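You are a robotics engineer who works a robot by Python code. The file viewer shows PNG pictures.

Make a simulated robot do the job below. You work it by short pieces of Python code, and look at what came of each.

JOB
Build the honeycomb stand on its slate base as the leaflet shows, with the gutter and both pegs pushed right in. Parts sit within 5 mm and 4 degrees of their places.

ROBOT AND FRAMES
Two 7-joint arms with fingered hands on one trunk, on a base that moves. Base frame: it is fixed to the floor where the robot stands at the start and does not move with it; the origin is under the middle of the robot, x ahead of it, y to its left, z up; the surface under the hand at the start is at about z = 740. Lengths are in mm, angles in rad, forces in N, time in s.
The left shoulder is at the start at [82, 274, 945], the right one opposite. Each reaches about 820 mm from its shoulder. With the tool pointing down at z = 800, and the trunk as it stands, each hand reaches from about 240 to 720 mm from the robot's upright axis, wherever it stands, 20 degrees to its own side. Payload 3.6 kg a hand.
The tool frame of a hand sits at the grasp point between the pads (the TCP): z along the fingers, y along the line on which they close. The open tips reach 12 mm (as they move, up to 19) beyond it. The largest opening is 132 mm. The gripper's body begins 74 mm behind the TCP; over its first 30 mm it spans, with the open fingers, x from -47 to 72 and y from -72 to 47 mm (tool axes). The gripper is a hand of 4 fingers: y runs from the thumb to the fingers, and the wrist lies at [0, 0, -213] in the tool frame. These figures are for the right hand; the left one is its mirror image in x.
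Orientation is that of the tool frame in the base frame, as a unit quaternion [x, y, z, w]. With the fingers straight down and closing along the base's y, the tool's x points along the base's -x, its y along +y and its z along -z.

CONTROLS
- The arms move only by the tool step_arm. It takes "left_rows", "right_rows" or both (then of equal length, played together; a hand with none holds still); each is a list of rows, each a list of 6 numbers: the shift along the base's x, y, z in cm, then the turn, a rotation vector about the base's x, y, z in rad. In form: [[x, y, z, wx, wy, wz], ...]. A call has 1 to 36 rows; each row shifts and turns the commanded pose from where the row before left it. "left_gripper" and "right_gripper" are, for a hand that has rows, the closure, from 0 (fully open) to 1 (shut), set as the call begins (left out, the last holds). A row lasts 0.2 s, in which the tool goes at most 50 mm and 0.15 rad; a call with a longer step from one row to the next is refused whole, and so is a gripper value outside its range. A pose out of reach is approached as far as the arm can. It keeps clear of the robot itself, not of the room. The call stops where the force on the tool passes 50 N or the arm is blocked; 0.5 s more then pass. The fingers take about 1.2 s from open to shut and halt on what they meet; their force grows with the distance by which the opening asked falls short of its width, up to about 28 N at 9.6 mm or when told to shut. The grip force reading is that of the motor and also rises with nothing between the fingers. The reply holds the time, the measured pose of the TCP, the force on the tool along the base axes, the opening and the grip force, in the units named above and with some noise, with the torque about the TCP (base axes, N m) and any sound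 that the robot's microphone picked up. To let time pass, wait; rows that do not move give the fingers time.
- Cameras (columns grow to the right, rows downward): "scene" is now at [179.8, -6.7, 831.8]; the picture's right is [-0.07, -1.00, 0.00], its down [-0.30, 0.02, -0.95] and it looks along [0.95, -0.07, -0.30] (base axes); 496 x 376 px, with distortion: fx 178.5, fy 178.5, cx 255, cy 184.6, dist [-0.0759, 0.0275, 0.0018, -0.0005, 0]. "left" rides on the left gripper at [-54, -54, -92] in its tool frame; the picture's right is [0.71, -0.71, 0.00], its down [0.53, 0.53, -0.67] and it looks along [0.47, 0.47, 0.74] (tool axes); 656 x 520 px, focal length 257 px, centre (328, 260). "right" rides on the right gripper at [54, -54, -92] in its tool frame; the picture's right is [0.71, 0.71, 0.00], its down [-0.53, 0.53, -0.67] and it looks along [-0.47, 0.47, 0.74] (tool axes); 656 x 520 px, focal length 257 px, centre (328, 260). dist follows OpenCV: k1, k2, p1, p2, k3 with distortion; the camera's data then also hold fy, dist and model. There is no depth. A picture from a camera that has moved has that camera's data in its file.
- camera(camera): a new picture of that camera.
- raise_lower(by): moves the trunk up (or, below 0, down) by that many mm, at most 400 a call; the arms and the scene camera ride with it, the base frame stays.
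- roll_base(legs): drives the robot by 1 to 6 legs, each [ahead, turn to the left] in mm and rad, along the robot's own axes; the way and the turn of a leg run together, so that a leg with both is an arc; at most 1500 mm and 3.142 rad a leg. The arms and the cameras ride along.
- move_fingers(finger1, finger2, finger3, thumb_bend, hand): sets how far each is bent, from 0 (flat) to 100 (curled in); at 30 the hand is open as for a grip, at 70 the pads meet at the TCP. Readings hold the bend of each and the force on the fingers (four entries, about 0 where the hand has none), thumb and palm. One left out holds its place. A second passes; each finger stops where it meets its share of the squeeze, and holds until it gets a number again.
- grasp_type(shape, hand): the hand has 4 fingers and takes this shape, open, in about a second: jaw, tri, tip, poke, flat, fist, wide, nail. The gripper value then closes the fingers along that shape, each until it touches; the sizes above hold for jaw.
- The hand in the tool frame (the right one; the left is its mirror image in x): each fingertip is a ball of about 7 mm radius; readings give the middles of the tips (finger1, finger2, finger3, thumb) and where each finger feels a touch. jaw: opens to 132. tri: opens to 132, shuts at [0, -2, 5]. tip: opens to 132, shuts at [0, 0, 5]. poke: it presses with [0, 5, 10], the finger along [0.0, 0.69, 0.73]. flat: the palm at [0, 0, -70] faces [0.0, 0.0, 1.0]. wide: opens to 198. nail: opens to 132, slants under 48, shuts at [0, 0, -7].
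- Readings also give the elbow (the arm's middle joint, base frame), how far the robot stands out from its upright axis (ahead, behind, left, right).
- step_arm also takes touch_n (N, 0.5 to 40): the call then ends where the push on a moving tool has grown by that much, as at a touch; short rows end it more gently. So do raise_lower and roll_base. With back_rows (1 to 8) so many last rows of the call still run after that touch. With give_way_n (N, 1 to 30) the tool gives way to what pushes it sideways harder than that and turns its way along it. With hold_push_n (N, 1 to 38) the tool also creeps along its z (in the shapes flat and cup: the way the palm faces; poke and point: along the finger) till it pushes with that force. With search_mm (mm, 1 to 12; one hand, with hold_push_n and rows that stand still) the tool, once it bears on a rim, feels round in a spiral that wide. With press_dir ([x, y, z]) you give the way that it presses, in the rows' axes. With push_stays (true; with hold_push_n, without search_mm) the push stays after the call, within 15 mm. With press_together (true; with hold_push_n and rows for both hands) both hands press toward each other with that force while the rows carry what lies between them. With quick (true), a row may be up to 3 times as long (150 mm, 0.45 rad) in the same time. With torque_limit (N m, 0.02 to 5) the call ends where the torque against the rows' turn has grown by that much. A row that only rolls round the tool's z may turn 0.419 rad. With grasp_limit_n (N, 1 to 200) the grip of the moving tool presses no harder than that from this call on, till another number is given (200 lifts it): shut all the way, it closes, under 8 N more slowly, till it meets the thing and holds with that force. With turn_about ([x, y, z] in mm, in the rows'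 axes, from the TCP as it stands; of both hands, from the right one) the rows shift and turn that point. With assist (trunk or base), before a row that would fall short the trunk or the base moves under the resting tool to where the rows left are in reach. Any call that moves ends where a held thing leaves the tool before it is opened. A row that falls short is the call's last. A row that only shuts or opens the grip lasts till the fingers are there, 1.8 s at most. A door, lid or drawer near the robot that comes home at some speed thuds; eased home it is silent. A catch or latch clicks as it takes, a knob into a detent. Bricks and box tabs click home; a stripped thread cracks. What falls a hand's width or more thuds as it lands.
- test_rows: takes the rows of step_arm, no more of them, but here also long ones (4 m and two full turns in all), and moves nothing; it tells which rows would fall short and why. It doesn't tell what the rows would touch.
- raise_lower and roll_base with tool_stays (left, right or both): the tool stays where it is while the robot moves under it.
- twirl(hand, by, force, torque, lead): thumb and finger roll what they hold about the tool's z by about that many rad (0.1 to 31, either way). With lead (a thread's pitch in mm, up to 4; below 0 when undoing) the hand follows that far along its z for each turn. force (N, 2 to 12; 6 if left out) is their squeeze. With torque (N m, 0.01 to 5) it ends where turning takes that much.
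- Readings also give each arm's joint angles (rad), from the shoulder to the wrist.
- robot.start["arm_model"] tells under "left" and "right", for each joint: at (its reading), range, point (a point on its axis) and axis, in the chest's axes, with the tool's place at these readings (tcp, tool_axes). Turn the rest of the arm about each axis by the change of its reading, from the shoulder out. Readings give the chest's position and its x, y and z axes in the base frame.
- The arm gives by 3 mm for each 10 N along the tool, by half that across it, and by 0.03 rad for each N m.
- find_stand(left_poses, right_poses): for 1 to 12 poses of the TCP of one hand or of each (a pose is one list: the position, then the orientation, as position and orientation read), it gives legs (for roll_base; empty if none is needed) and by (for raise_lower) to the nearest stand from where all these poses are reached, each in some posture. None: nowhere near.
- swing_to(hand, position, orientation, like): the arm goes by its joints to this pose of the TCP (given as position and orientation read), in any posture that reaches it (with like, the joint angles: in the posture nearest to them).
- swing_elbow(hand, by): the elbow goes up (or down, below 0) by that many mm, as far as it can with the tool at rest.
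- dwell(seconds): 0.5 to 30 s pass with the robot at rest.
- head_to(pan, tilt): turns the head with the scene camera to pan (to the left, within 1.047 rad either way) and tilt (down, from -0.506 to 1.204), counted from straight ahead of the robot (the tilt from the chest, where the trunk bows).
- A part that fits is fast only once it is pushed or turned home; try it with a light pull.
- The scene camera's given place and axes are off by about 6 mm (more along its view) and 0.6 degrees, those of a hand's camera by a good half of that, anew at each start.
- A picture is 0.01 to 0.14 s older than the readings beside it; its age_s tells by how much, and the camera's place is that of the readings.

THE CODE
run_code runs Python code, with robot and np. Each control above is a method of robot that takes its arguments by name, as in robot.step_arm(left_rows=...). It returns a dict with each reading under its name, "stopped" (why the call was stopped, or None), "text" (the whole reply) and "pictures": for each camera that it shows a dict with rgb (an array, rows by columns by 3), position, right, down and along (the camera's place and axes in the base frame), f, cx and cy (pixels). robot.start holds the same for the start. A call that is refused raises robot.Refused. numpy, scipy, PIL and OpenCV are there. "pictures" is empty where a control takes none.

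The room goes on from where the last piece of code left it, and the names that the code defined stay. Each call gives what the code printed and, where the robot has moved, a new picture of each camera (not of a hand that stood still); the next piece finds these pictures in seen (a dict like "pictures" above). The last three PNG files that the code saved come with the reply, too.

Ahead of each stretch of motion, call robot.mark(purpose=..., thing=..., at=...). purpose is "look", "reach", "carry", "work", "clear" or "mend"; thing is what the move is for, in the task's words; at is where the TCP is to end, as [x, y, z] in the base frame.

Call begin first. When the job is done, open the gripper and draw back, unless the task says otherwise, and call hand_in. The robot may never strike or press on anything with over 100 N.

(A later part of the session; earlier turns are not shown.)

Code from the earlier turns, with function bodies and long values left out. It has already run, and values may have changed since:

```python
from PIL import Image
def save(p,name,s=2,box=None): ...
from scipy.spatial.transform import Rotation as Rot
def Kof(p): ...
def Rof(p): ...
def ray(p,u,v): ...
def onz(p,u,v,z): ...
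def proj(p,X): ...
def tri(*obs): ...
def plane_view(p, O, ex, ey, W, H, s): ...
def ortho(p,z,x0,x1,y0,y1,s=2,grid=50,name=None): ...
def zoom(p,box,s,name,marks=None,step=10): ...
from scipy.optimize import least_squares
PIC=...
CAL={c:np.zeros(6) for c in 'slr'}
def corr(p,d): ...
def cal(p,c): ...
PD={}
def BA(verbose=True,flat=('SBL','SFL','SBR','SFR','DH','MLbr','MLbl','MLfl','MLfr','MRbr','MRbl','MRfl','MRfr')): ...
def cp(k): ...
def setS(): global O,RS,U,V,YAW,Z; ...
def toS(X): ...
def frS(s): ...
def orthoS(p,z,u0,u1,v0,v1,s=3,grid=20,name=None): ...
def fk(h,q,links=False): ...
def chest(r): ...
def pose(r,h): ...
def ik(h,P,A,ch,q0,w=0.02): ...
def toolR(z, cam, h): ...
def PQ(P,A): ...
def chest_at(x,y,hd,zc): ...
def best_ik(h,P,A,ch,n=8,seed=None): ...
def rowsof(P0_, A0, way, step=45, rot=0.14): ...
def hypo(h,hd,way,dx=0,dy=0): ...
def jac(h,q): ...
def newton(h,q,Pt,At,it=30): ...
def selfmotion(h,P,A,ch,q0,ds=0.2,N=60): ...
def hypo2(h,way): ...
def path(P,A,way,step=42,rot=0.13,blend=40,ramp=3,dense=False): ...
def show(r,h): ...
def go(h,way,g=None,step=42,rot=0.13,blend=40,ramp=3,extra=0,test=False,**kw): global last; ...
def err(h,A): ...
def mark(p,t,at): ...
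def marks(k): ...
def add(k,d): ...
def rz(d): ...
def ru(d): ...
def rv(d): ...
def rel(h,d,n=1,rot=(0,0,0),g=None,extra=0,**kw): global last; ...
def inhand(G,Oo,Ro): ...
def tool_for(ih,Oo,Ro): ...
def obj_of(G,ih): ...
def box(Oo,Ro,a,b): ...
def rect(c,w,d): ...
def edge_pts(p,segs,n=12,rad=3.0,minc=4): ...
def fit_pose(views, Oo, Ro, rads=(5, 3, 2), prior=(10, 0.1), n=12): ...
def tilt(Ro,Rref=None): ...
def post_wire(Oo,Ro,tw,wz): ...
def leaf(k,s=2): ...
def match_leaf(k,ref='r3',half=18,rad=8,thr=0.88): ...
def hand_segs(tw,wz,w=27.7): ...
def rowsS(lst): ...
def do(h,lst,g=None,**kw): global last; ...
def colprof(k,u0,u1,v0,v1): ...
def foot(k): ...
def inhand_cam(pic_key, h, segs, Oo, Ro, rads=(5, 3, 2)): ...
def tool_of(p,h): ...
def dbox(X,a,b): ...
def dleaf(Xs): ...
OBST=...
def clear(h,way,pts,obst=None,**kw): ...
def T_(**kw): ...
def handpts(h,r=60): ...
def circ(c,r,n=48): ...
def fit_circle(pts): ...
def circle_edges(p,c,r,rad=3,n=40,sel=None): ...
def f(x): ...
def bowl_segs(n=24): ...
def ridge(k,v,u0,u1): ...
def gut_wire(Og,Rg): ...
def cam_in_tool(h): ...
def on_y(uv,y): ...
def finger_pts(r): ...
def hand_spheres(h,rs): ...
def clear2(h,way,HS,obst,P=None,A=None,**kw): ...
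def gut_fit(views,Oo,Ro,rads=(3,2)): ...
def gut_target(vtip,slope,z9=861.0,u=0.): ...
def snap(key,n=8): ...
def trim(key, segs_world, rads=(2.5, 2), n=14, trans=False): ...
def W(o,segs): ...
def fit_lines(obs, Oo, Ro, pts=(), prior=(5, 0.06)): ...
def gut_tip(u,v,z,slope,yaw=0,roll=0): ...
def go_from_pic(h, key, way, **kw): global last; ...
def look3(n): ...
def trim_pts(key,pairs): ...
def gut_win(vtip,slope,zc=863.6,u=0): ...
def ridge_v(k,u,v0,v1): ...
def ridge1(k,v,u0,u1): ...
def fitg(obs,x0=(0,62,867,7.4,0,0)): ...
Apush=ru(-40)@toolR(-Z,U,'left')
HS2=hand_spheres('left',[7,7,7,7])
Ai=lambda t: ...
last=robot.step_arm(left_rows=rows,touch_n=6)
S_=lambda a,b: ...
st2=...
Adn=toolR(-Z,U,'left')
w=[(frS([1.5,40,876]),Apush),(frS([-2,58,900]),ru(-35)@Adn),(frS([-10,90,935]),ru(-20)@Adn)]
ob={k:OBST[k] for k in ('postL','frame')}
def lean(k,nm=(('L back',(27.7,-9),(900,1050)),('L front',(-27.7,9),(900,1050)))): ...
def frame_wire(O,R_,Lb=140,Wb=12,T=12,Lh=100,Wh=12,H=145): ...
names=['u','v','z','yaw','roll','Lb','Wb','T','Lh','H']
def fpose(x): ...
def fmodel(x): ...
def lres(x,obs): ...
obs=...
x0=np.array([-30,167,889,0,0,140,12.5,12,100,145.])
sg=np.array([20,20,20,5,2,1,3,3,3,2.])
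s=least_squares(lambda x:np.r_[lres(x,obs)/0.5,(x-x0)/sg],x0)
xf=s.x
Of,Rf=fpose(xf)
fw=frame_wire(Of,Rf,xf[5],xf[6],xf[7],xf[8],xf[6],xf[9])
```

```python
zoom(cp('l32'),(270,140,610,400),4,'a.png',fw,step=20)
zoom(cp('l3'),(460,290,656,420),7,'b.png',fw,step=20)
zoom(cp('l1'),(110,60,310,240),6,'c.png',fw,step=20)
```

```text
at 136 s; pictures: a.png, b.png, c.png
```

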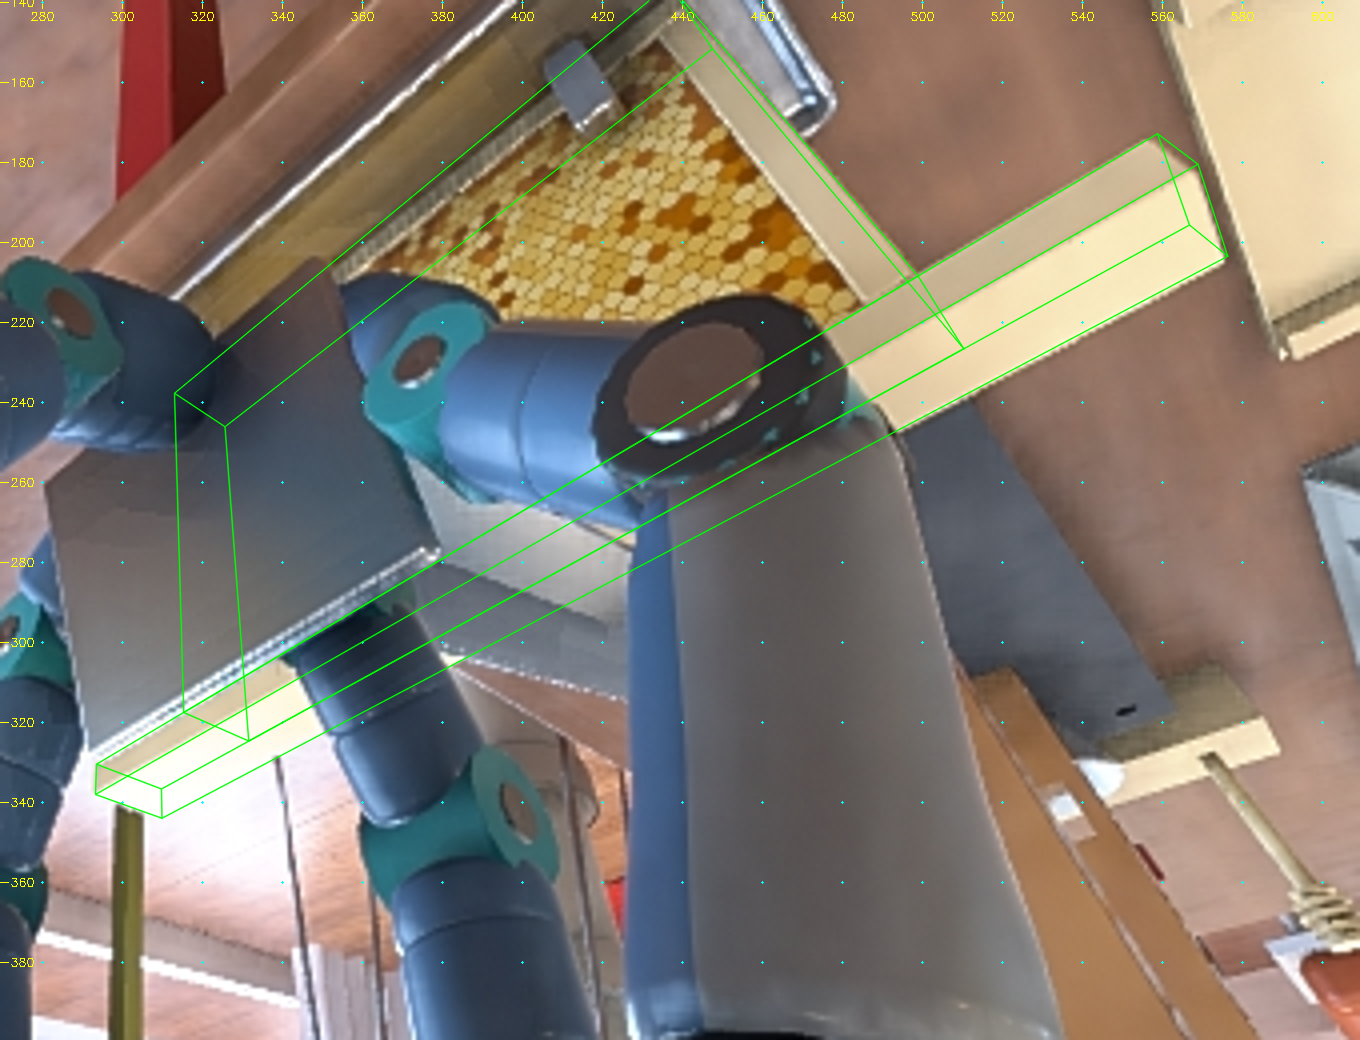

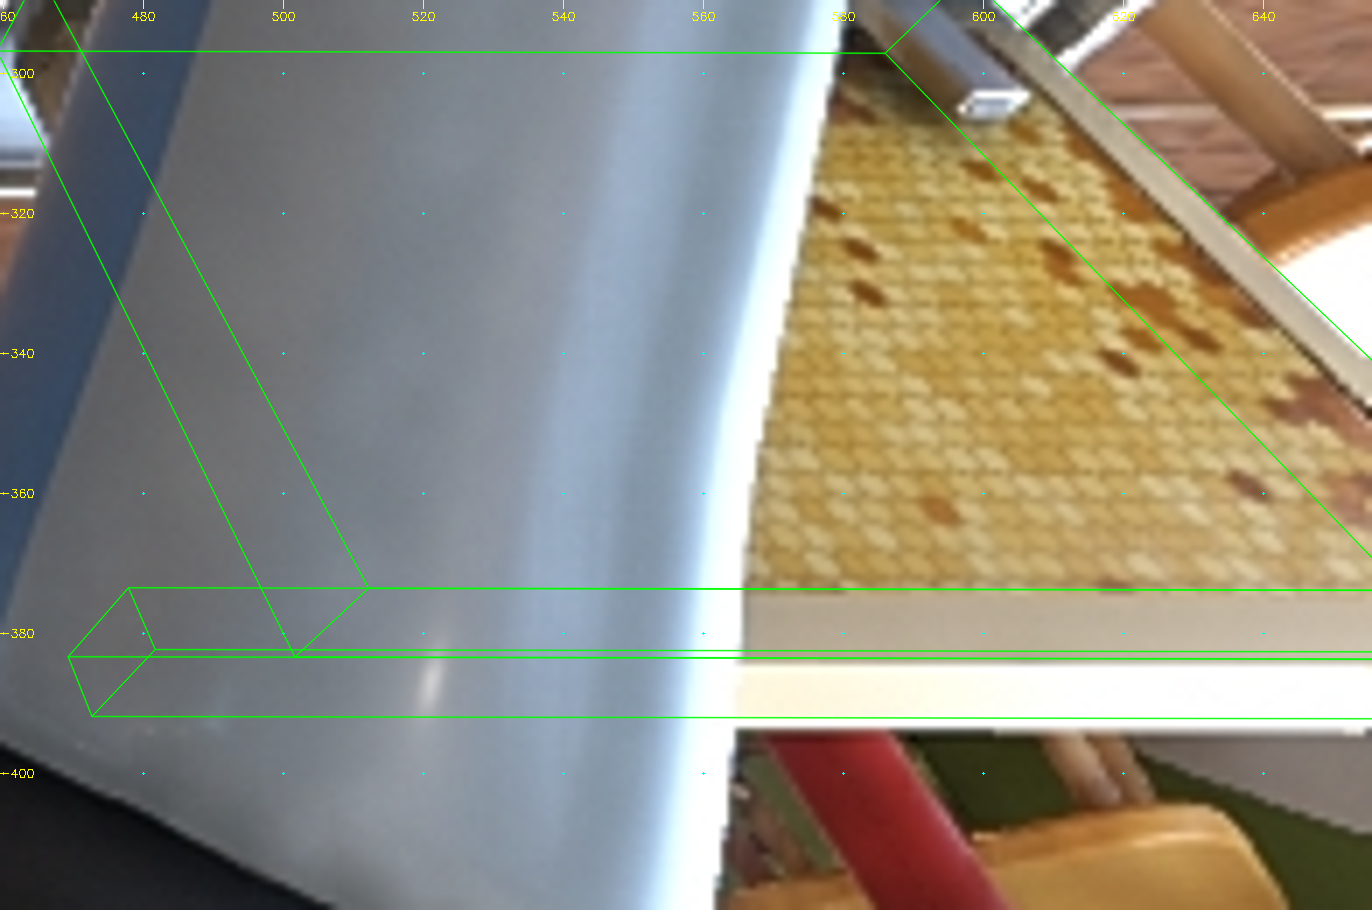

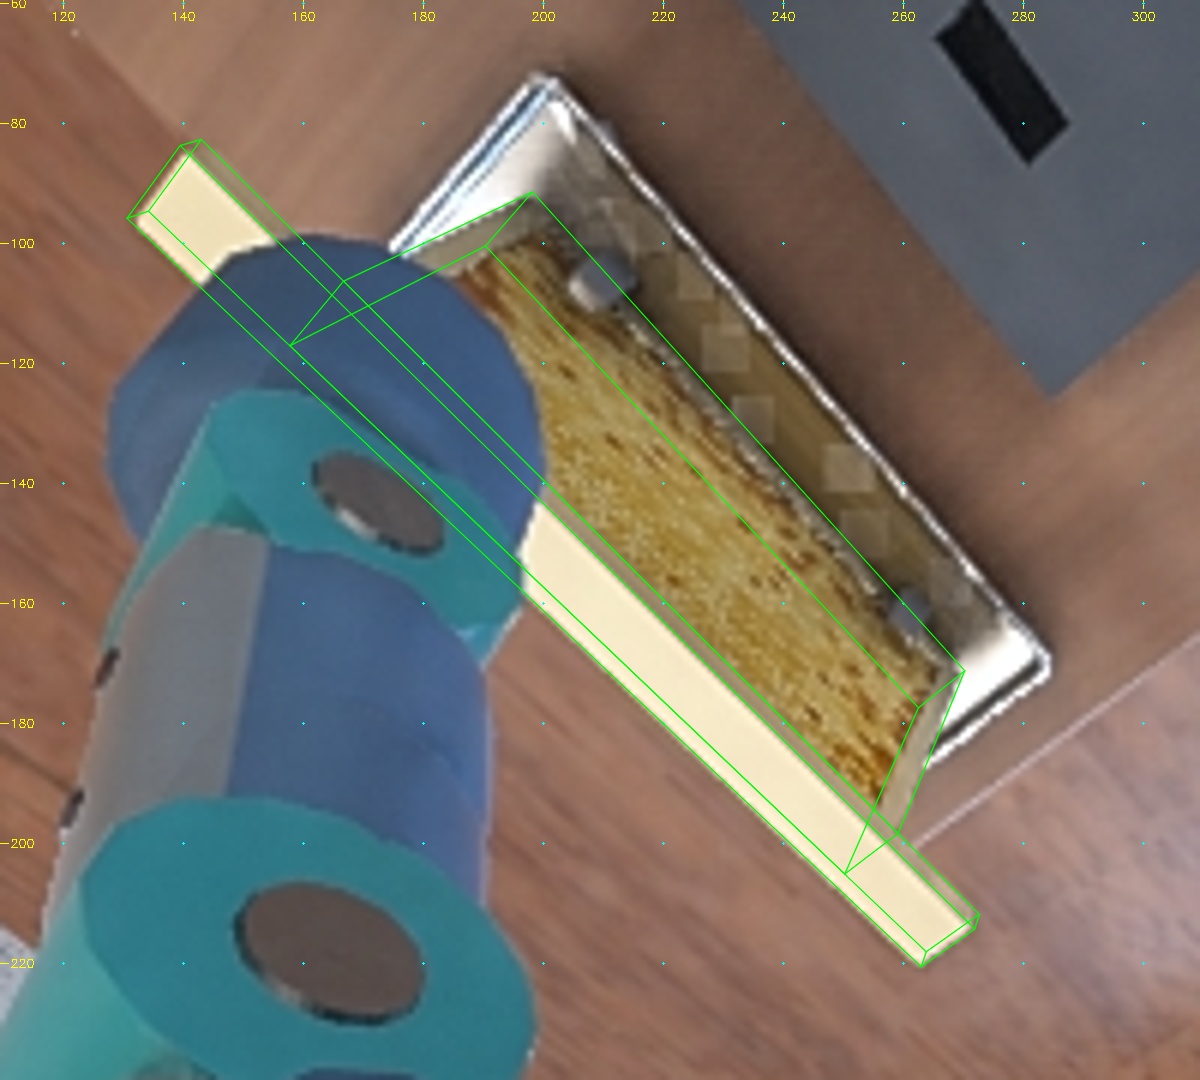

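```python
def fmodel(x):
    Lb,Wb,T,Lh,H=x[5:10]
    return dict(tl=[(-Lb,Wb,0),(Lb,Wb,0)],tr=[(-Lb,-Wb,0),(Lb,-Wb,0)],br=[(-Lb,-Wb,-T),(Lb,-Wb,-T)],bl=[(-Lb,Wb,-T),(Lb,Wb,-T)],ne=[(-Lb,-Wb,0),(-Lb,Wb,0)],fe=[(Lb,-Wb,0),(Lb,Wb,0)],
                far=[(Lh,-Wb,-T),(Lh,-Wb,-H)],far2=[(Lh,Wb,-T),(Lh,Wb,-H)],near=[(-Lh,-Wb,-T),(-Lh,-Wb,-H)],near2=[(-Lh,Wb,-T),(-Lh,Wb,-H)],bot=[(-Lh,-Wb,-H),(Lh,-Wb,-H)],bot2=[(-Lh,Wb,-H),(Lh,Wb,-H)],nev=[(-Lb,Wb,0),(-Lb,Wb,-T)])
def autofit(x,spec,model,posef,sg,rads=(4,2.5,2),n=8,camsg=(.5,.5,.5,.002,.002,.002)):
    x0=x.copy(); keys=list(spec); D=np.zeros((len(keys),6)); nx=len(x)
    base={k:CAL[k[0]]+PD.get(k,np.zeros(6)) for k in keys}
    for rad in rads:
        O,R_=posef(x); M=model(x); E=[]
        for k,d in zip(keys,D):
            p=corr(PIC[k],base[k]+d); L=[]
            for nm,t0,t1 in spec[k]:
                a,b=[O+R_@np.array(m,float) for m in M[nm]]
                for si,t,q,nn in edge_pts(p,[(a+(b-a)*t0,a+(b-a)*t1)],n,rad): L.append((nm,t0+(t1-t0)*t,q,nn))
            E.append(L)
        def f(y,split=False):
            x=y[:nx]; D=y[nx:].reshape(-1,6); O,R_=posef(x); M=model(x); r=[]
            for k,d,L in zip(keys,D,E):
                if not L: r.append(np.zeros(0)); continue
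                X=np.array([O+R_@(np.array(M[nm][0])*(1-t)+np.array(M[nm][1])*t) for nm,t,_,_ in L])
                r.append(((proj(corr(PIC[k],base[k]+d),X)-np.array([l[2] for l in L]))*np.array([l[3] for l in L])).sum(1))
            if split: return r
            return np.r_[np.concatenate(r)/0.6,(x-x0)/sg,(D/np.array(camsg)).ravel()]
        y=least_squares(f,np.r_[x,D.ravel()],loss='soft_l1',x_scale=np.r_[np.ones(nx),np.tile([1,1,1,.003,.003,.003],len(keys))]).x; x=y[:nx]; D=y[nx:].reshape(-1,6)
    for k,L,r,d in zip(keys,E,f(y,True),D):
        nm=np.array([l[0] for l in L]); print(k,{str(a):(round(float(np.median(r[nm==a])),1),int((nm==a).sum())) for a in np.unique(nm)},np.round(d[:3],1),np.round(np.degrees(d[3:]),2))
    return x
spec={'l1':[('tl',0.03,0.55),('tl',0.9,0.98),('tr',0.03,0.55),('tr',0.9,0.98),('ne',0,1),('fe',0,1),('far',0.6,1),('near',0.2,0.9)],
      'l32':[('bl',0.8,1),('tl',0.8,1),('tr',0.85,1),('fe',0,1),('far2',0.05,0.9),('tl',0.02,0.2),('bl',0.02,0.2)],
      'l3':[('br',0.35,0.65),('tr',0.35,0.65),('tl',0.35,0.65),('near',0.3,0.6)],
      'l39':[('tl',0.02,0.65),('tr',0.02,0.65),('ne',0,1)],
      'l42':[('tl',0.25,0.75),('tr',0.35,0.8),('br',0.45,0.8),('far',0.05,0.9)],
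      's42':[('tl',0.02,0.7),('tr',0.02,0.7),('br',0.02,0.13),('near2',0.1,0.7)]}
xf=autofit(xf,spec,fmodel,fpose,np.array([20,20,20,5,1,3,3,3,3,.5])); print(dict(zip(names,np.round(xf,2).tolist())))
Of,Rf=fpose(xf); fw=frame_wire(Of,Rf,xf[5],xf[6],xf[7],xf[8],xf[6],xf[9])
zoom(cp('l42'),(0,0,300,400),3,'a.png',fw,step=20)
zoom(cp('l33'),(230,80,620,400),3,'b.png',fw,step=20)
zoom(cp('s42'),(85,105,215,215),9,'c.png',fw)
```

```text
l1 {'far': (0.1, 8), 'fe': (-0.0, 8), 'ne': (-0.0, 8), 'near': (-0.2, 8), 'tl': (0.1, 13), 'tr': (0.0, 15)} [-0.2 -0.1 -0.1] [ 0.03 -0.13 -0.01]
l32 {'bl': (0.5, 16), 'far2': (-0.0, 8), 'fe': (-0.0, 8), 'tl': (-0.2, 16), 'tr': (0.1, 8)} [ 0.1  0.2 -0.1] [-0.19  0.1  -0.23]
l3 {'br': (-0.4, 7), 'near': (-0.1, 7), 'tl': (0.1, 7), 'tr': (-0.1, 8)} [-0.1 -0.1  0.2] [ 0.04 -0.07  0.02]
l39 {'ne': (-0.0, 8), 'tl': (0.2, 8), 'tr': (-0.7, 8)} [-0.1 -0.1  0.2] [-0.03 -0.07  0.11]
l42 {'br': (-0.1, 7), 'far': (-0.1, 8), 'tl': (-0.2, 8), 'tr': (0.5, 8)} [ 0.1  0.3 -0.3] [ 0.03 -0.04 -0.04]
s42 {'br': (0.2, 7), 'near2': (0.2, 8), 'tl': (0.1, 8), 'tr': (-0.1, 8)} [-0.1  0.3 -0. ] [-0.28 -0.04 -0.13]
{'u': -28.25, 'v': 167.94, 'z': 885.18, 'yaw': -0.5, 'roll': -0.74, 'Lb': 139.44, 'Wb': 12.97, 'T': 11.67, 'Lh': 100.94, 'H': 145.0}
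at 136 s; pictures: a.png, b.png, c.png
```

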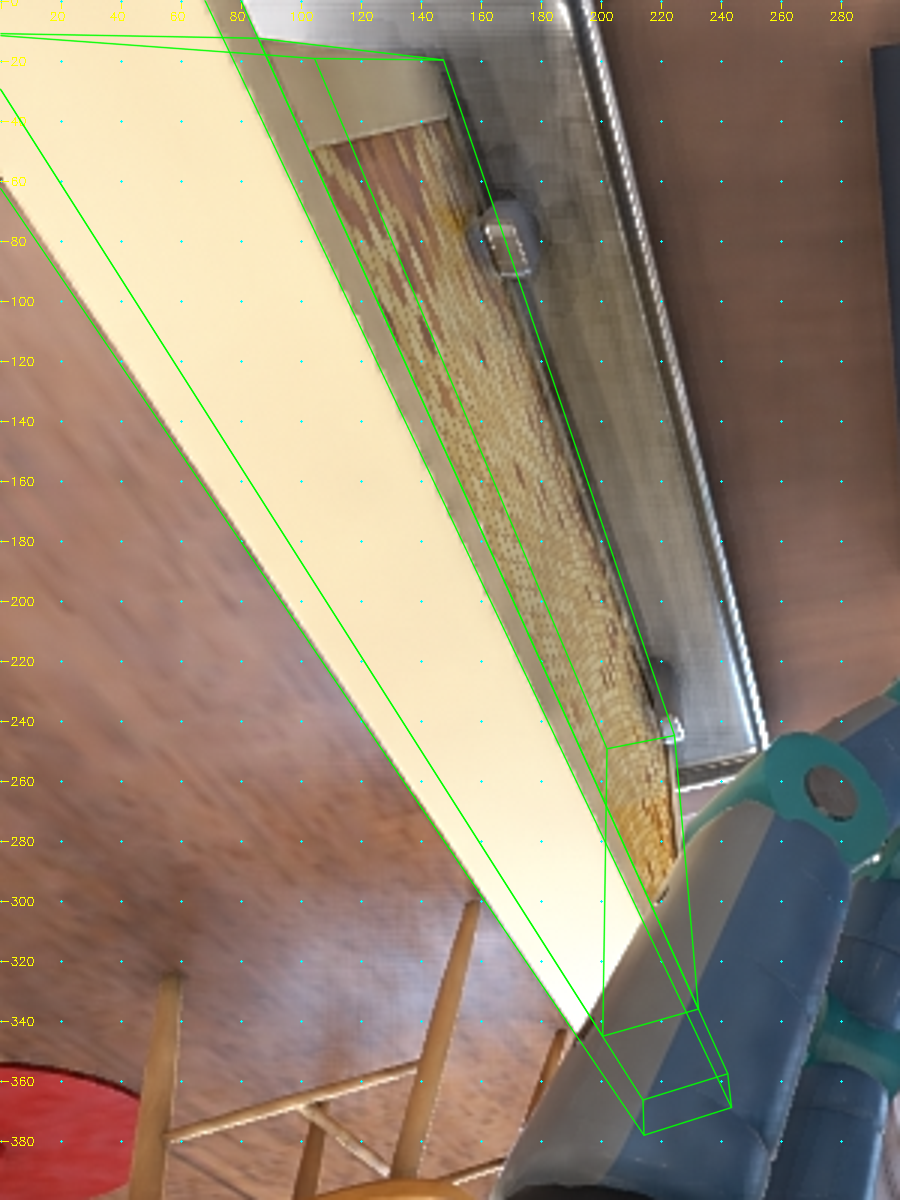

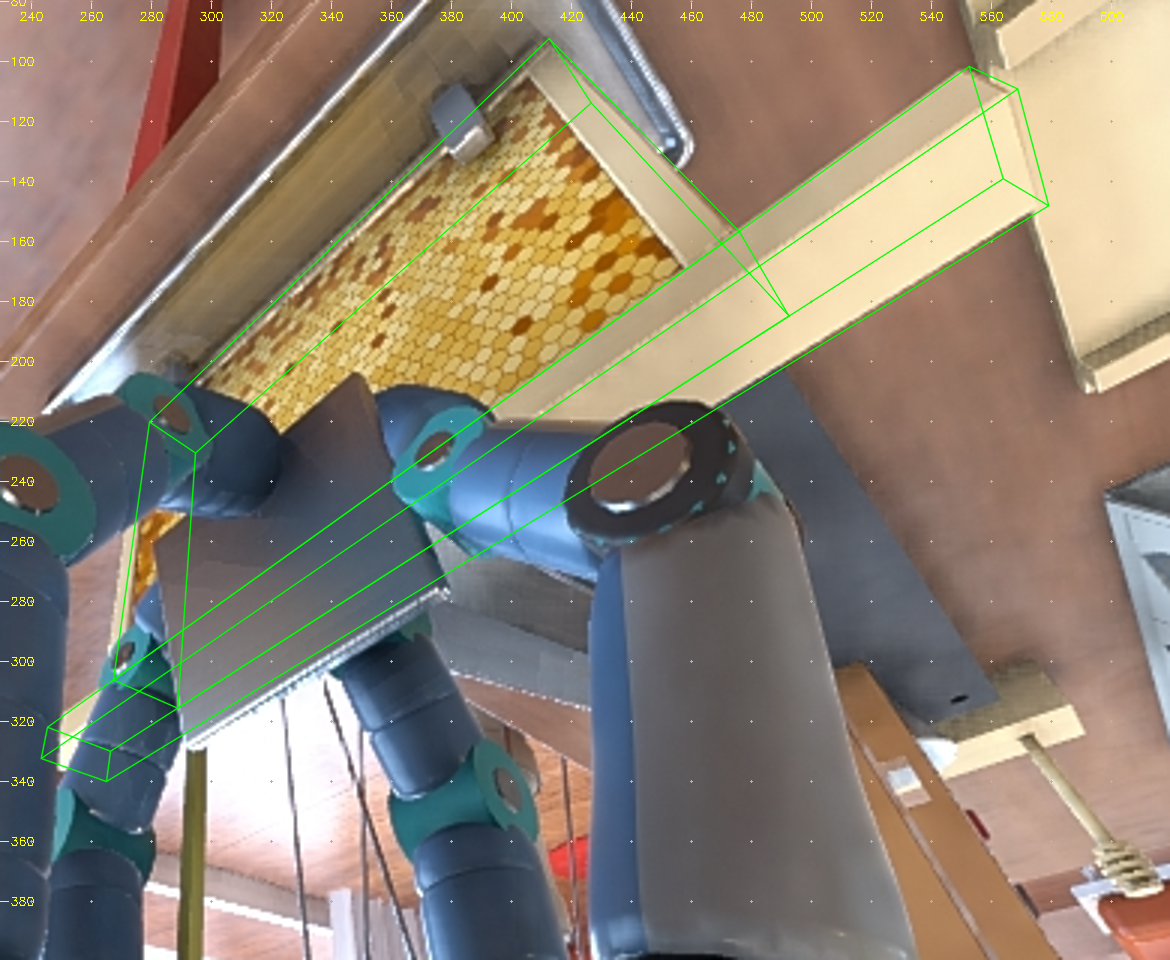

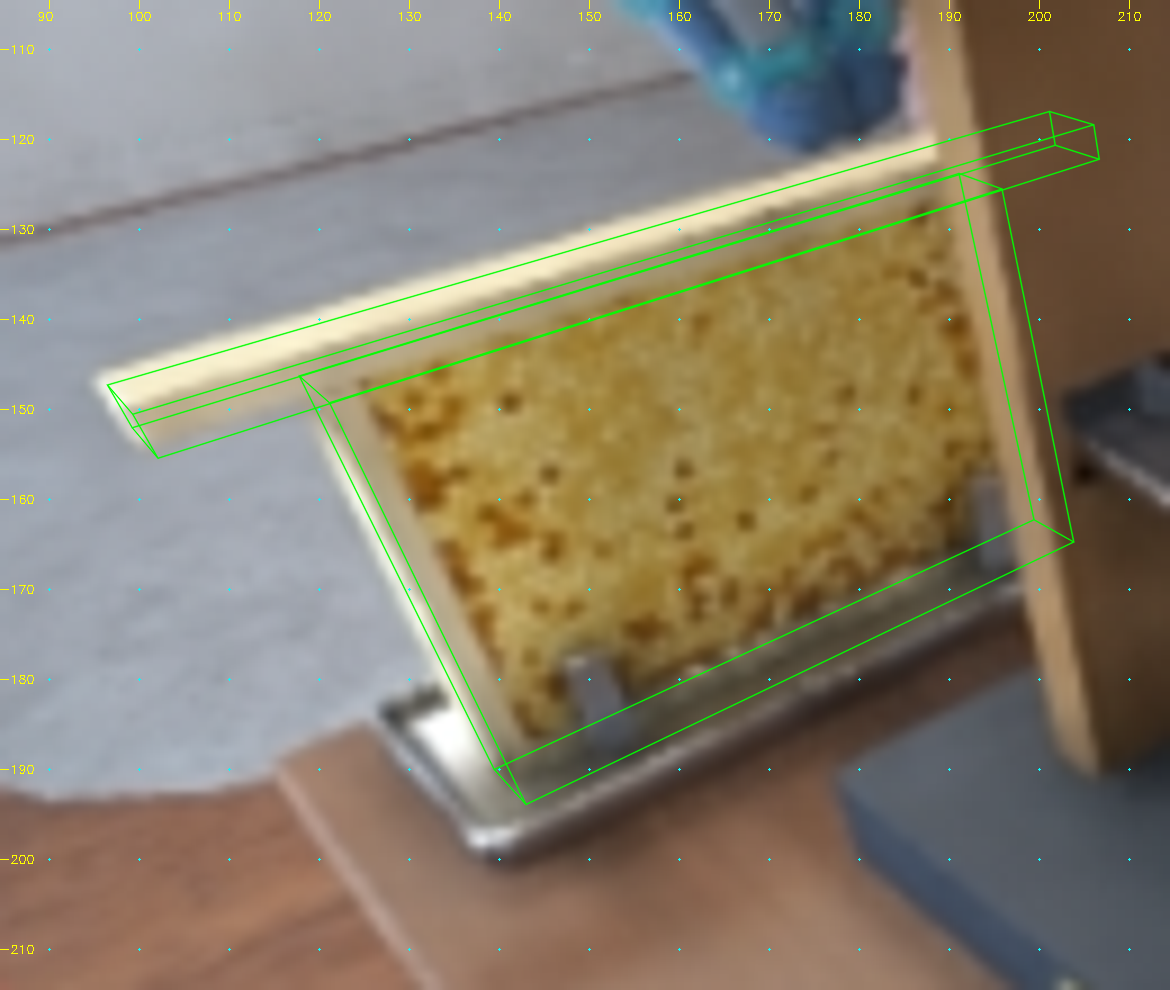

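```python
Af=rz(-0.5)@toolR(-Z,U,'left')
Pg=frS([-28.5,167.8,883.2])
w=[(frS([-26,160,936]),ru(-3)@Af),(frS([-28.5,167.8,915]),Af),(Pg,Af)]
OBST['frame']=((-168,154.5,740),(111.5,181.5,885.5))
ob={k:OBST[k] for k in ('postL','frame')}
print(clear2('left',w,hand_spheres('left',[43]*4),ob,step=22,blend=14),clear2('left',w[:2],HS2,ob,step=22,blend=14))
go('left',w,step=22,blend=14,test=True)
mark('reach','honeycomb frame',Pg)
go('left',w,g=0.45,step=22,blend=14)
print(err('left',Af), last['left_fingertips'])
snap('l43',6); snap('s43',3)
zoom(cp('l43'),(0,0,656,520),2,'a.png',fw,step=40)
```

```text
{'postL': 40.0, 'frame': 9.4} {'postL': 55.6, 'frame': 17.5}
8 every row is in reach
t 137.8 stopped: None | S [-28.58 166.51 880.8 ] F [-0.35 -0.36  0.4 ] T [ 0.   -0.01 -0.03] w 72.2 gf 0.1
  q [0.564, 1.894, -1.077, 1.967, -1.445, 0.963, -0.497] elbowS [-268.  208. 1258.] ff [0.0, 0.0, 0.0, 0.1, 0.0, 0.0]
[-0.   -0.26  0.36] [[-43.2, -0.1, 4.7], [0.1, 43.0, 6.3], [43.2, -0.1, 5.0], [-0.2, -42.5, 5.4]]
at 138 s; pictures: scene, left, a.png
```

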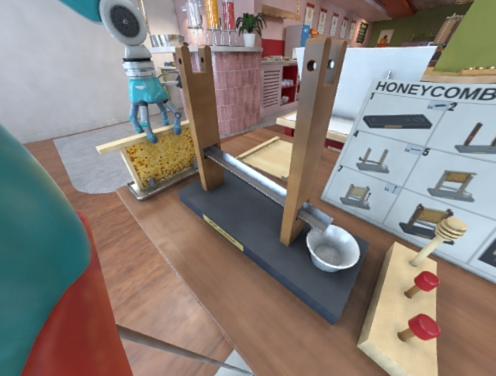

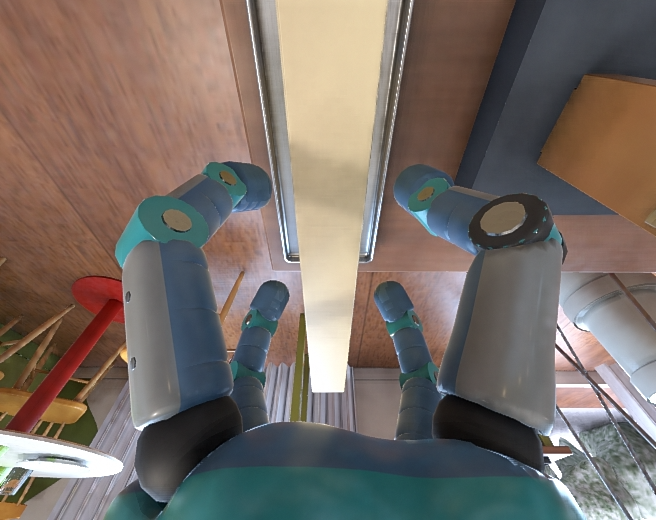

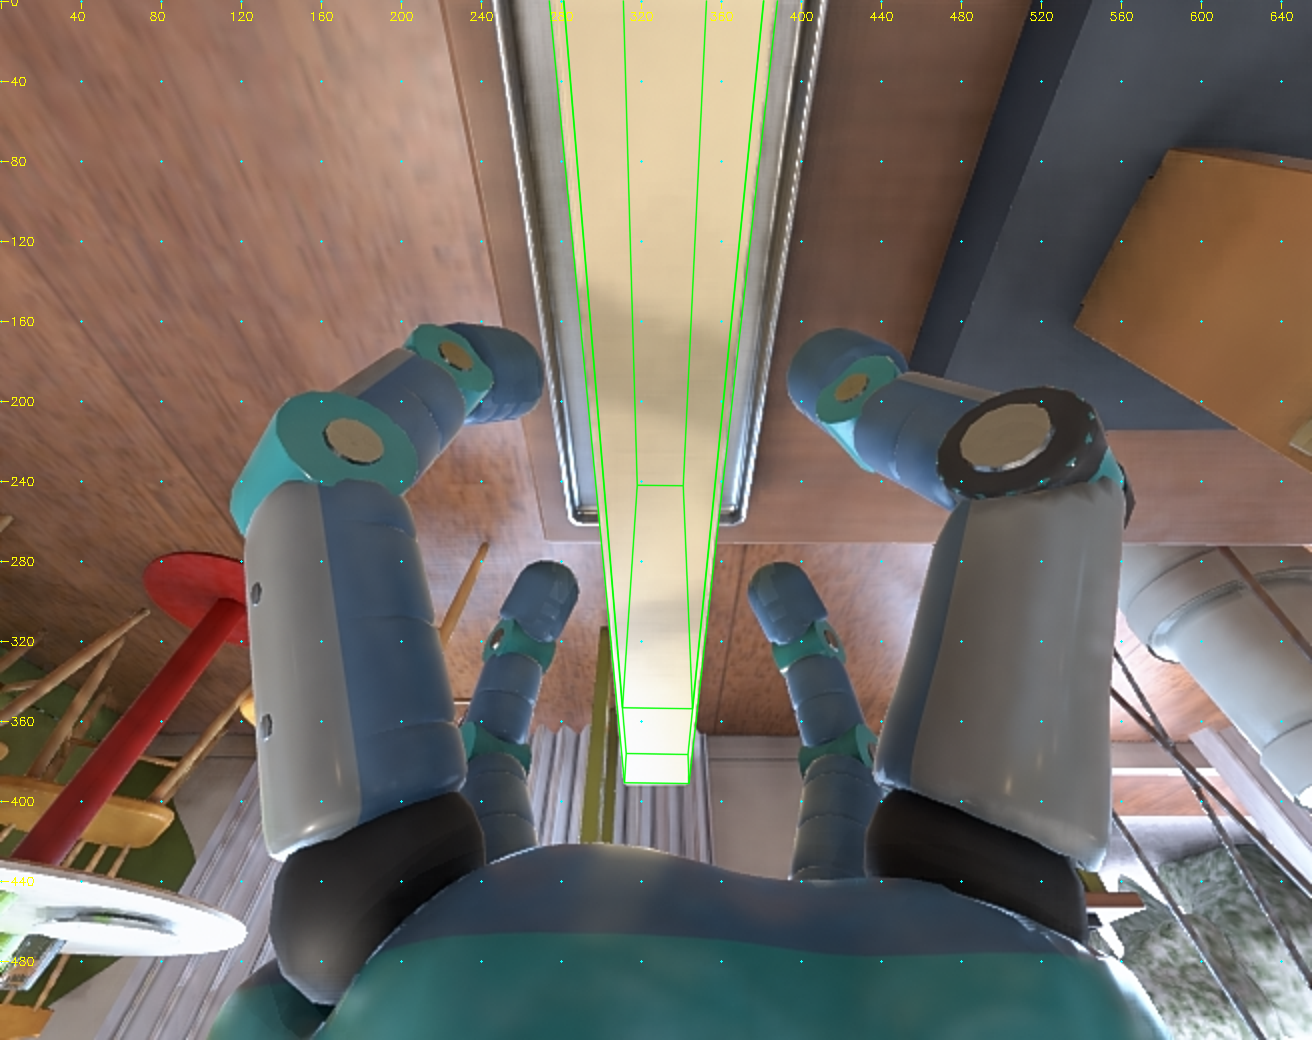

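```python
Pt,At=tool_of(PIC['l43'],'left'); print(toS(Pt), tilt(At,Af), PIC['l43']['spread'])
xf2=autofit(xf.copy(),{'l43':[('tl',0.02,0.75),('tr',0.02,0.75),('ne',0,1)],**{k:spec[k] for k in ('l1','l32','l3','l39','l42')}},fmodel,fpose,np.array([20,20,20,5,1,3,3,3,3,.5]),rads=(2.5,2)); print(dict(zip(names,np.round(xf2,2).tolist())))
```

```text
[-27.83 166.67 882.01] [-0.1  -0.29  0.31] (array([0., 0., 0.]), array([0., 0., 0.]))
l43 {'ne': (0.2, 8), 'tl': (-0.1, 8), 'tr': (0.1, 8)} [-0.  -0.2 -0.1] [ 0.14  0.02 -0.01]
l1 {'far': (-0.0, 8), 'fe': (-0.0, 8), 'ne': (-0.1, 8), 'near': (-0.5, 7), 'tl': (0.1, 13), 'tr': (-0.0, 15)} [-0.1  0.  -0.1] [ 0.03 -0.09 -0.02]
l32 {'bl': (-0.3, 8), 'far2': (-0.0, 8), 'fe': (-0.0, 8), 'tl': (0.2, 16), 'tr': (0.0, 8)} [ 0.   0.2 -0.1] [-0.1   0.02 -0.09]
l3 {'br': (-0.6, 7), 'near': (-0.0, 7), 'tl': (0.2, 7), 'tr': (-0.1, 8)} [-0.  -0.1  0.1] [ 0.07 -0.03 -0.01]
l39 {'ne': (-0.0, 8), 'tl': (0.2, 8), 'tr': (-1.1, 7)} [ 0.  -0.   0.2] [-0.04 -0.05  0.1 ]
l42 {'br': (-0.3, 7), 'far': (-0.1, 8), 'tl': (-0.0, 8), 'tr': (0.5, 8)} [-0.1  0.2 -0. ] [ 0.04 -0.03 -0.06]
{'u': -28.76, 'v': 167.92, 'z': 884.95, 'yaw': -0.48, 'roll': -0.86, 'Lb': 139.65, 'Wb': 12.94, 'T': 11.35, 'Lh': 101.24, 'H': 145.0}
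at 138 s; pictures: none, as the robot has not moved
```

```python
mark('reach','honeycomb frame',Pg)
do('left',[([-0.3,1.2,1.6],1,(0,0.25,-0.3)),([0,0,0],8)],g=1.0,grasp_limit_n=26)
print(last['left_fingertips'],last['left_touch'],last['left_mean force'])
snap('l44',4)
zoom(cp('l44'),(0,0,656,520),2,'a.png',fw,step=40)
```

```text
t 140.6 stopped: None | S [-30.28 167.67 883.5 ] F [ 0.35  0.36 -2.  ] T [ 0.06  0.06 -0.04] w 37.1 gf 26.0
  q [0.564, 1.899, -1.077, 1.969, -1.442, 0.965, -0.511] elbowS [-271.  209. 1262.] ff [24.9, 26.7, 24.4, 0.1, 27.0, 0.1]
  > left_touch: [[-21.4, -1.8, 4.4], [1.9, 20.5, 4.8], [20.8, 1.8, 3.9], [-2.4, -19.5, 4.1]]
[[-22.9, 0.4, 3.9], [0.1, 22.7, 5.4], [22.6, 0.2, 3.9], [0.1, -23.3, 3.6]] [[-21.4, -1.8, 4.4], [1.9, 20.5, 4.8], [20.8, 1.8, 3.9], [-2.4, -19.5, 4.1]] [0.18, 0.12, 0.14]
at 141 s; pictures: scene, left, a.png
```

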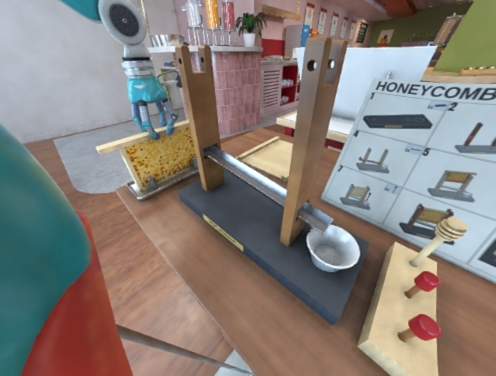

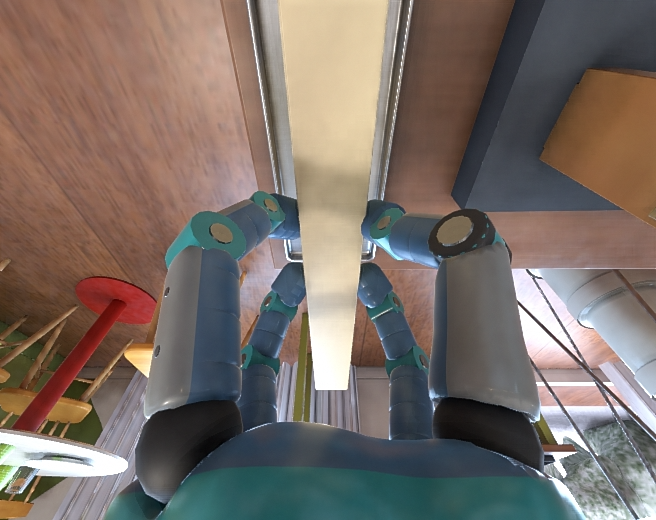

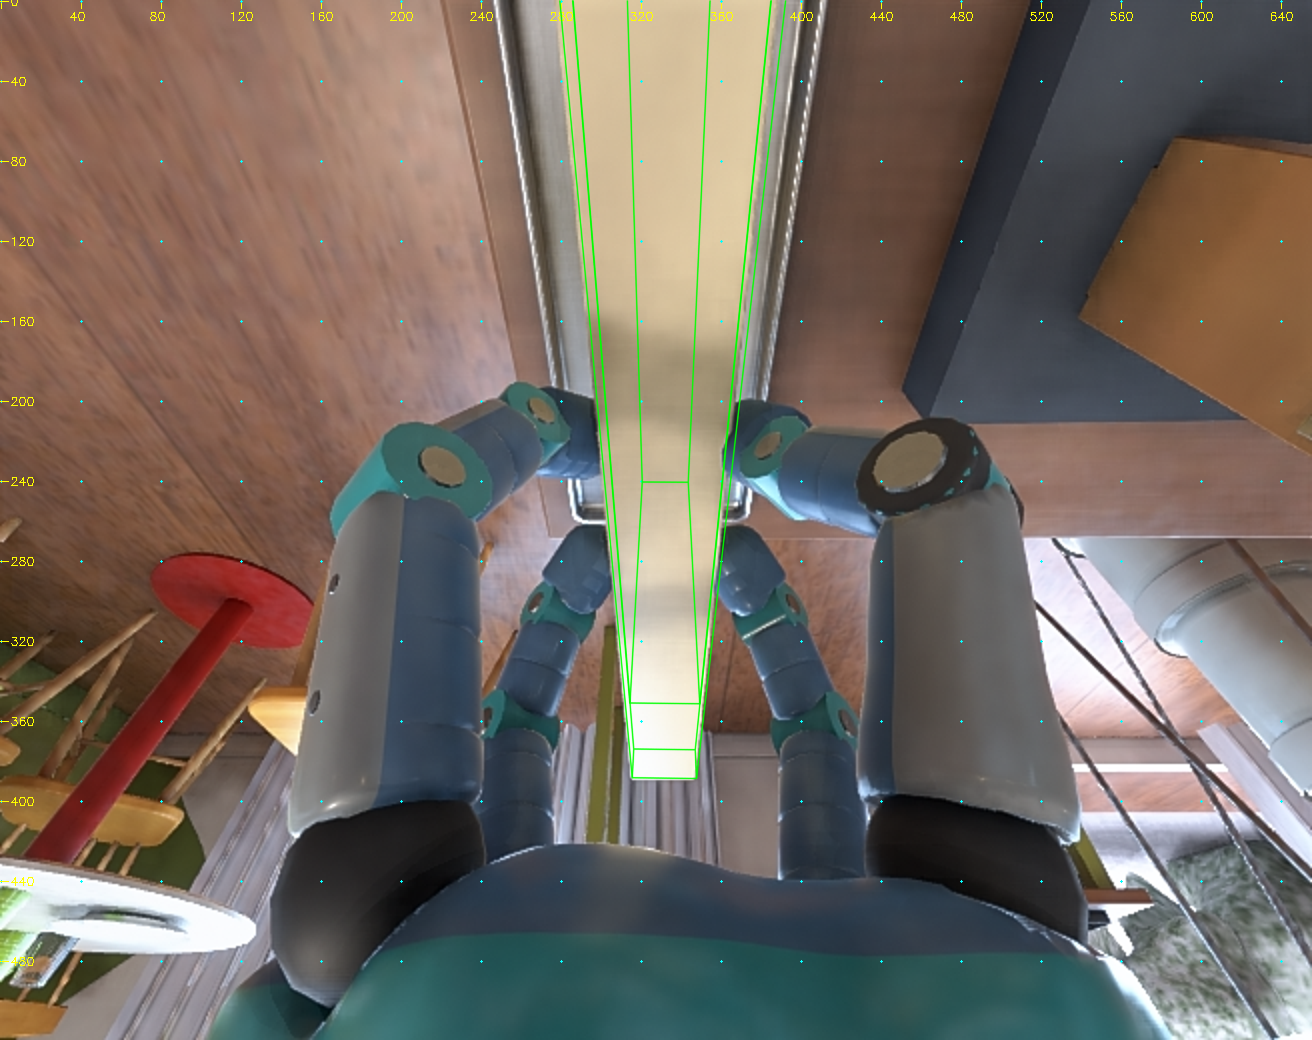

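```python
Pg_,Ag_=tool_of(PIC['l44'],'left'); print(toS(Pg_),tilt(Ag_,Af))
A0=toolR(-Z,U,'left')
wc=[(frS([-29,167.8,940]),Af),(frS([-50,140,1040]),rz(45)@A0),(frS([-82,40,1080]),rz(78)@A0),(frS([-82,-120,1080]),rz(78)@A0),(frS([-28,-125,1080]),rz(78)@A0),(frS([0,-112,1080]),rz(90)@A0),(frS([0,-115,1030]),rz(90)@A0)]
P,A=pose(last,'left')
rows=path(P,A,wc); print(len(rows)); print(robot.test_rows(left_rows=rows)['text'][:1200])
print(robot.start['arm_model']['left'])
```

```text
[-28.68 168.49 883.15] [-0.03 -0.11 -0.2 ]
22
every row is in reach
left fingertips at the last pose, as now bent (base frame): [[369.0, 234.0, 1027.0], [364.0, 202.0, 1026.0], [396.0, 197.0, 1027.0], [401.0, 230.0, 1027.0]]
{'at': [2.09352, 1.44967, -0.93811, 2.02598, -0.78086, 2.01114, -0.26424], 'range': [[-1.15192, 2.96706], [-0.40143, 2.56563], [-2.56563, 2.56563], [0.03491, 2.51327], [-2.86234, 2.86234], [-2.00713, 2.00713], [-3.00197, 3.00197]], 'point': [[18.8, 214.5, 1.4], [36.2, 273.7, 30.2], [69.3, 349.6, 73.7], [156.5, 510.1, 196.9], [184.1, 443.5, 261.4], [213.8, 272.5, 352.1], [224.2, 272.5, 298.1]], 'axis': [[0.0003, -0.9553, -0.2956], [-0.5001, -0.2561, 0.8272], [-0.3537, -0.8116, -0.4651], [0.8707, -0.1041, -0.4806], [-0.1514, 0.8731, -0.4634], [0.9478, 0.2613, 0.1827], [-0.1893, 0.0001, 0.9819]], 'slides': [False, False, False, False, False, False, False], 'tcp': [254.1, 272.5, 143.1], 'tool_axes': [[-0.9819, -0.0001, -0.1893], [-0.0001, 1.0, -0.0002], [0.1893, -0.0001, -0.9819]]}
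at 141 s; pictures: scene
```

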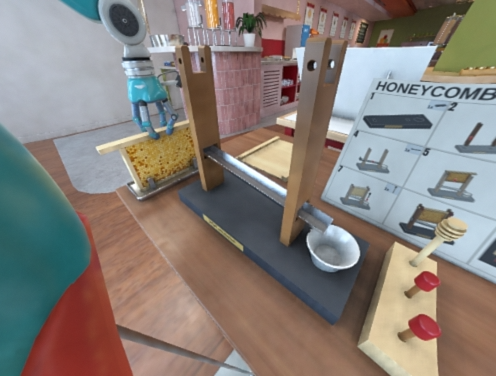

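```python
ch=(np.array(last['chest position']),np.array(last['chest axes']).T)
q=last['left_joint angles']
print(toS(ch[0]), 'shoulder',toS(ch[0]+ch[1]@np.array([36.2,273.7,30.2])), 'scene cam',toS(PIC['s43']['position']))
for p_,a_ in wc:
    (e,mg,q_,L),ok=best_ik('left',p_,a_,ch,n=6,seed=q); 
    o=ok[0] if ok else (e,mg,q_,L); q=o[2]
    print(np.round(toS(p_)),'best margin',round(mg,2),'seeded',np.round(q,2),'elbow',np.round(toS(o[3][3])),'e',round(e,1))
```

```text
[-336.71 -372.64 1169.1 ] shoulder [-292.34 -100.04 1198.33] scene cam [-197.85 -314.42 1054.3 ]
[-29. 168. 940.] best margin 0.52 seeded [ 0.53  2.   -0.93  1.99 -1.31  1.06 -0.56] elbow [-283.  199. 1287.] e 0.0
[ -50.  140. 1040.] best margin 0.4 seeded [ 1.02  2.16 -1.12  2.12 -1.2   1.33  0.26] elbow [-329.  187. 1312.] e 0.0
[ -82.   40. 1080.] best margin 0.21 seeded [ 0.84  2.22 -0.67  2.38 -1.03  1.36  1.14] elbow [-336.  171. 1339.] e 0.0
[ -82. -120. 1080.] best margin 0.1 seeded [ 1.12  1.22 -0.46  2.51 -1.12  1.91  2.19] elbow [ -94.  148. 1185.] e 0.1
[ -28. -125. 1080.] best margin 0.16 seeded [ 2.    1.45 -1.64  2.37 -1.13  1.38  1.83] elbow [-141.  138. 1334.] e 0.1
[  -0. -112. 1080.] best margin 0.24 seeded [ 1.98  1.45 -1.66  2.27 -1.15  1.4   1.94] elbow [-139.  139. 1330.] e 0.0
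[  -0. -115. 1030.] best margin 0.2 seeded [ 1.81  1.41 -1.63  2.32 -1.3   1.33  2.01] elbow [-121.  141. 1305.] e 0.0
at 141 s; pictures: none, as the robot has not moved
```

```python
Oh=Ag_.T@(fpose(xf2)[0]-Pg_); Rh=Ag_.T@fpose(xf2)[1]; print('in hand',Oh)
def frame_pts():
    g=[]
    for a in np.linspace(-140,140,29):
        for b in (-13,13):
            for c in (0,-12): g.append((a,b,c))
    for a in np.linspace(-101,101,21):
        for b in (-13,13):
            for c in np.linspace(-12,-145,8): g.append((a,b,c))
    for a in (-101,101):
        for b in (-6,0,6):
            for c in np.linspace(-12,-145,8): g.append((a,b,c))
    return np.array(g,float)
FS=np.c_[frame_pts()@Rh.T+Oh,np.zeros(len(frame_pts()))]
ob={'postL':((-28,-16.5,772),(28,9,1059)),'postR':OBST['postR'],'gut':((-19,-290,820),(19,12,878)),'slate':OBST['slate']}
wc=[(frS([-28.8,168.2,945]),Af),(frS([-48,150,1030]),rz(42)@A0),(frS([-70,70,1081]),rz(78)@A0),(frS([-68,-20,1081]),rz(82)@A0),(frS([-66,-124,1081]),rz(82)@A0)]
print(clear2('left',wc,FS,ob,step=32,rot=0.12,blend=25))
go('left',wc,step=32,rot=0.12,blend=25,test=True)
mark('carry','honeycomb frame',frS([0,-115,1030]))
do('left',[([0.2,0,4],1),([0.2,0,8],1),([0.2,0.2,12],1),([0.2,0.2,14],1),([0,0,12],1)])
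print(last['left_fingertips'])
```

```text
in hand [ 0.46 -0.35 -1.8 ]
{'postL': 9.0, 'postR': 35.1, 'gut': 62.4, 'slate': 101.2}
22 every row is in reach
t 142.4 stopped: None | S [-27.83 168.85 934.8 ] F [ 0.68  0.2  -7.  ] T [-0.03 -0.01 -0.04] w 37.1 gf 25.9
  q [0.611, 1.993, -1.018, 1.99, -1.328, 1.058, -0.565] elbowS [-284.  204. 1286.] ff [25.4, 26.5, 24.7, 0.0, 27.3, 0.0]
  > left_touch: [[-20.3, -2.5, 4.5], [1.8, 21.1, 5.0], [20.4, 1.9, 4.7], [-2.1, -20.1, 3.8]]
[[-22.9, 0.4, 3.9], [0.1, 22.7, 5.4], [22.6, 0.2, 3.9], [0.1, -23.3, 3.6]]
at 142 s; pictures: scene, left
```

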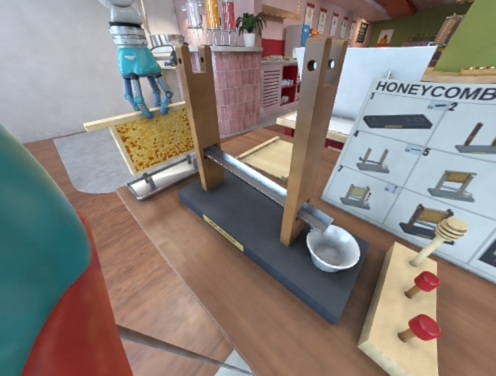

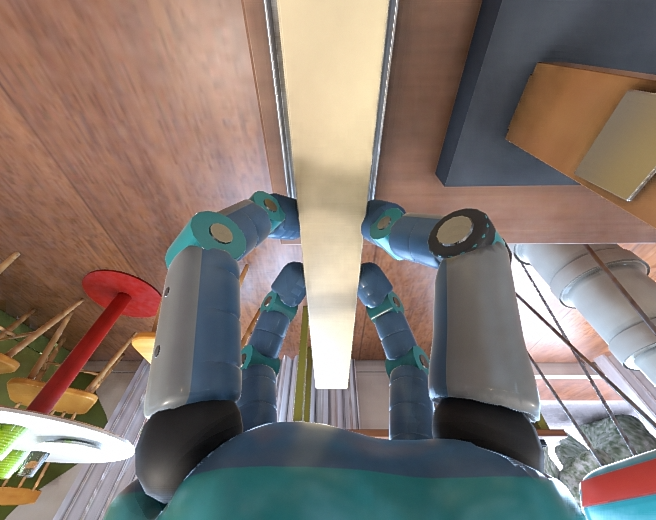

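```python
wc=[(frS([-30,166,965]),rz(5)@A0),(frS([-50,150,1035]),rz(44)@A0),(frS([-72,70,1082]),rz(78)@A0),(frS([-70,-20,1082]),rz(82)@A0),(frS([-68,-124,1082]),rz(82)@A0)]
print(clear2('left',wc,FS,ob,step=30,rot=0.11,blend=25))
go('left',wc,step=30,rot=0.11,blend=25,extra=2)
print(last['left_fingertips'],last['left_mean force'])
for c_ in 'lsr': snap(c_+'45',6)
Image.fromarray(PIC['r45']['rgb']).resize((1312,1040),Image.LANCZOS).save('a.png')
Image.fromarray(PIC['l45']['rgb']).resize((1312,1040),Image.LANCZOS).save('b.png')
Image.fromarray(PIC['s45']['rgb']).resize((1488,1128),Image.LANCZOS).save('c.png')
```

```text
{'postL': 11.0, 'postR': 37.1, 'gut': 64.0, 'slate': 103.9}
t 147.4 stopped: None | S [ -68.21 -125.1  1081.6 ] F [-0.04  0.3  -6.6 ] T [-0.02 -0.    0.02] w 37.1 gf 26.0
  q [1.213, 1.283, -0.614, 2.484, -1.15, 1.815, 2.201] elbowS [-102.  151. 1217.] ff [27.0, 28.7, 27.4, 0.0, 28.2, 0.0]
  > left_touch: [[-21.5, -1.7, 3.7], [2.1, 21.1, 4.7], [21.3, 1.5, 3.8], [-1.9, -20.4, 4.9]]
[[-22.9, 0.4, 3.9], [0.1, 22.7, 5.4], [22.6, 0.2, 3.9], [0.1, -23.3, 3.6]] [0.41, -0.25, -6.64]
at 147 s; pictures: scene, left, a.png, b.png, c.png
```

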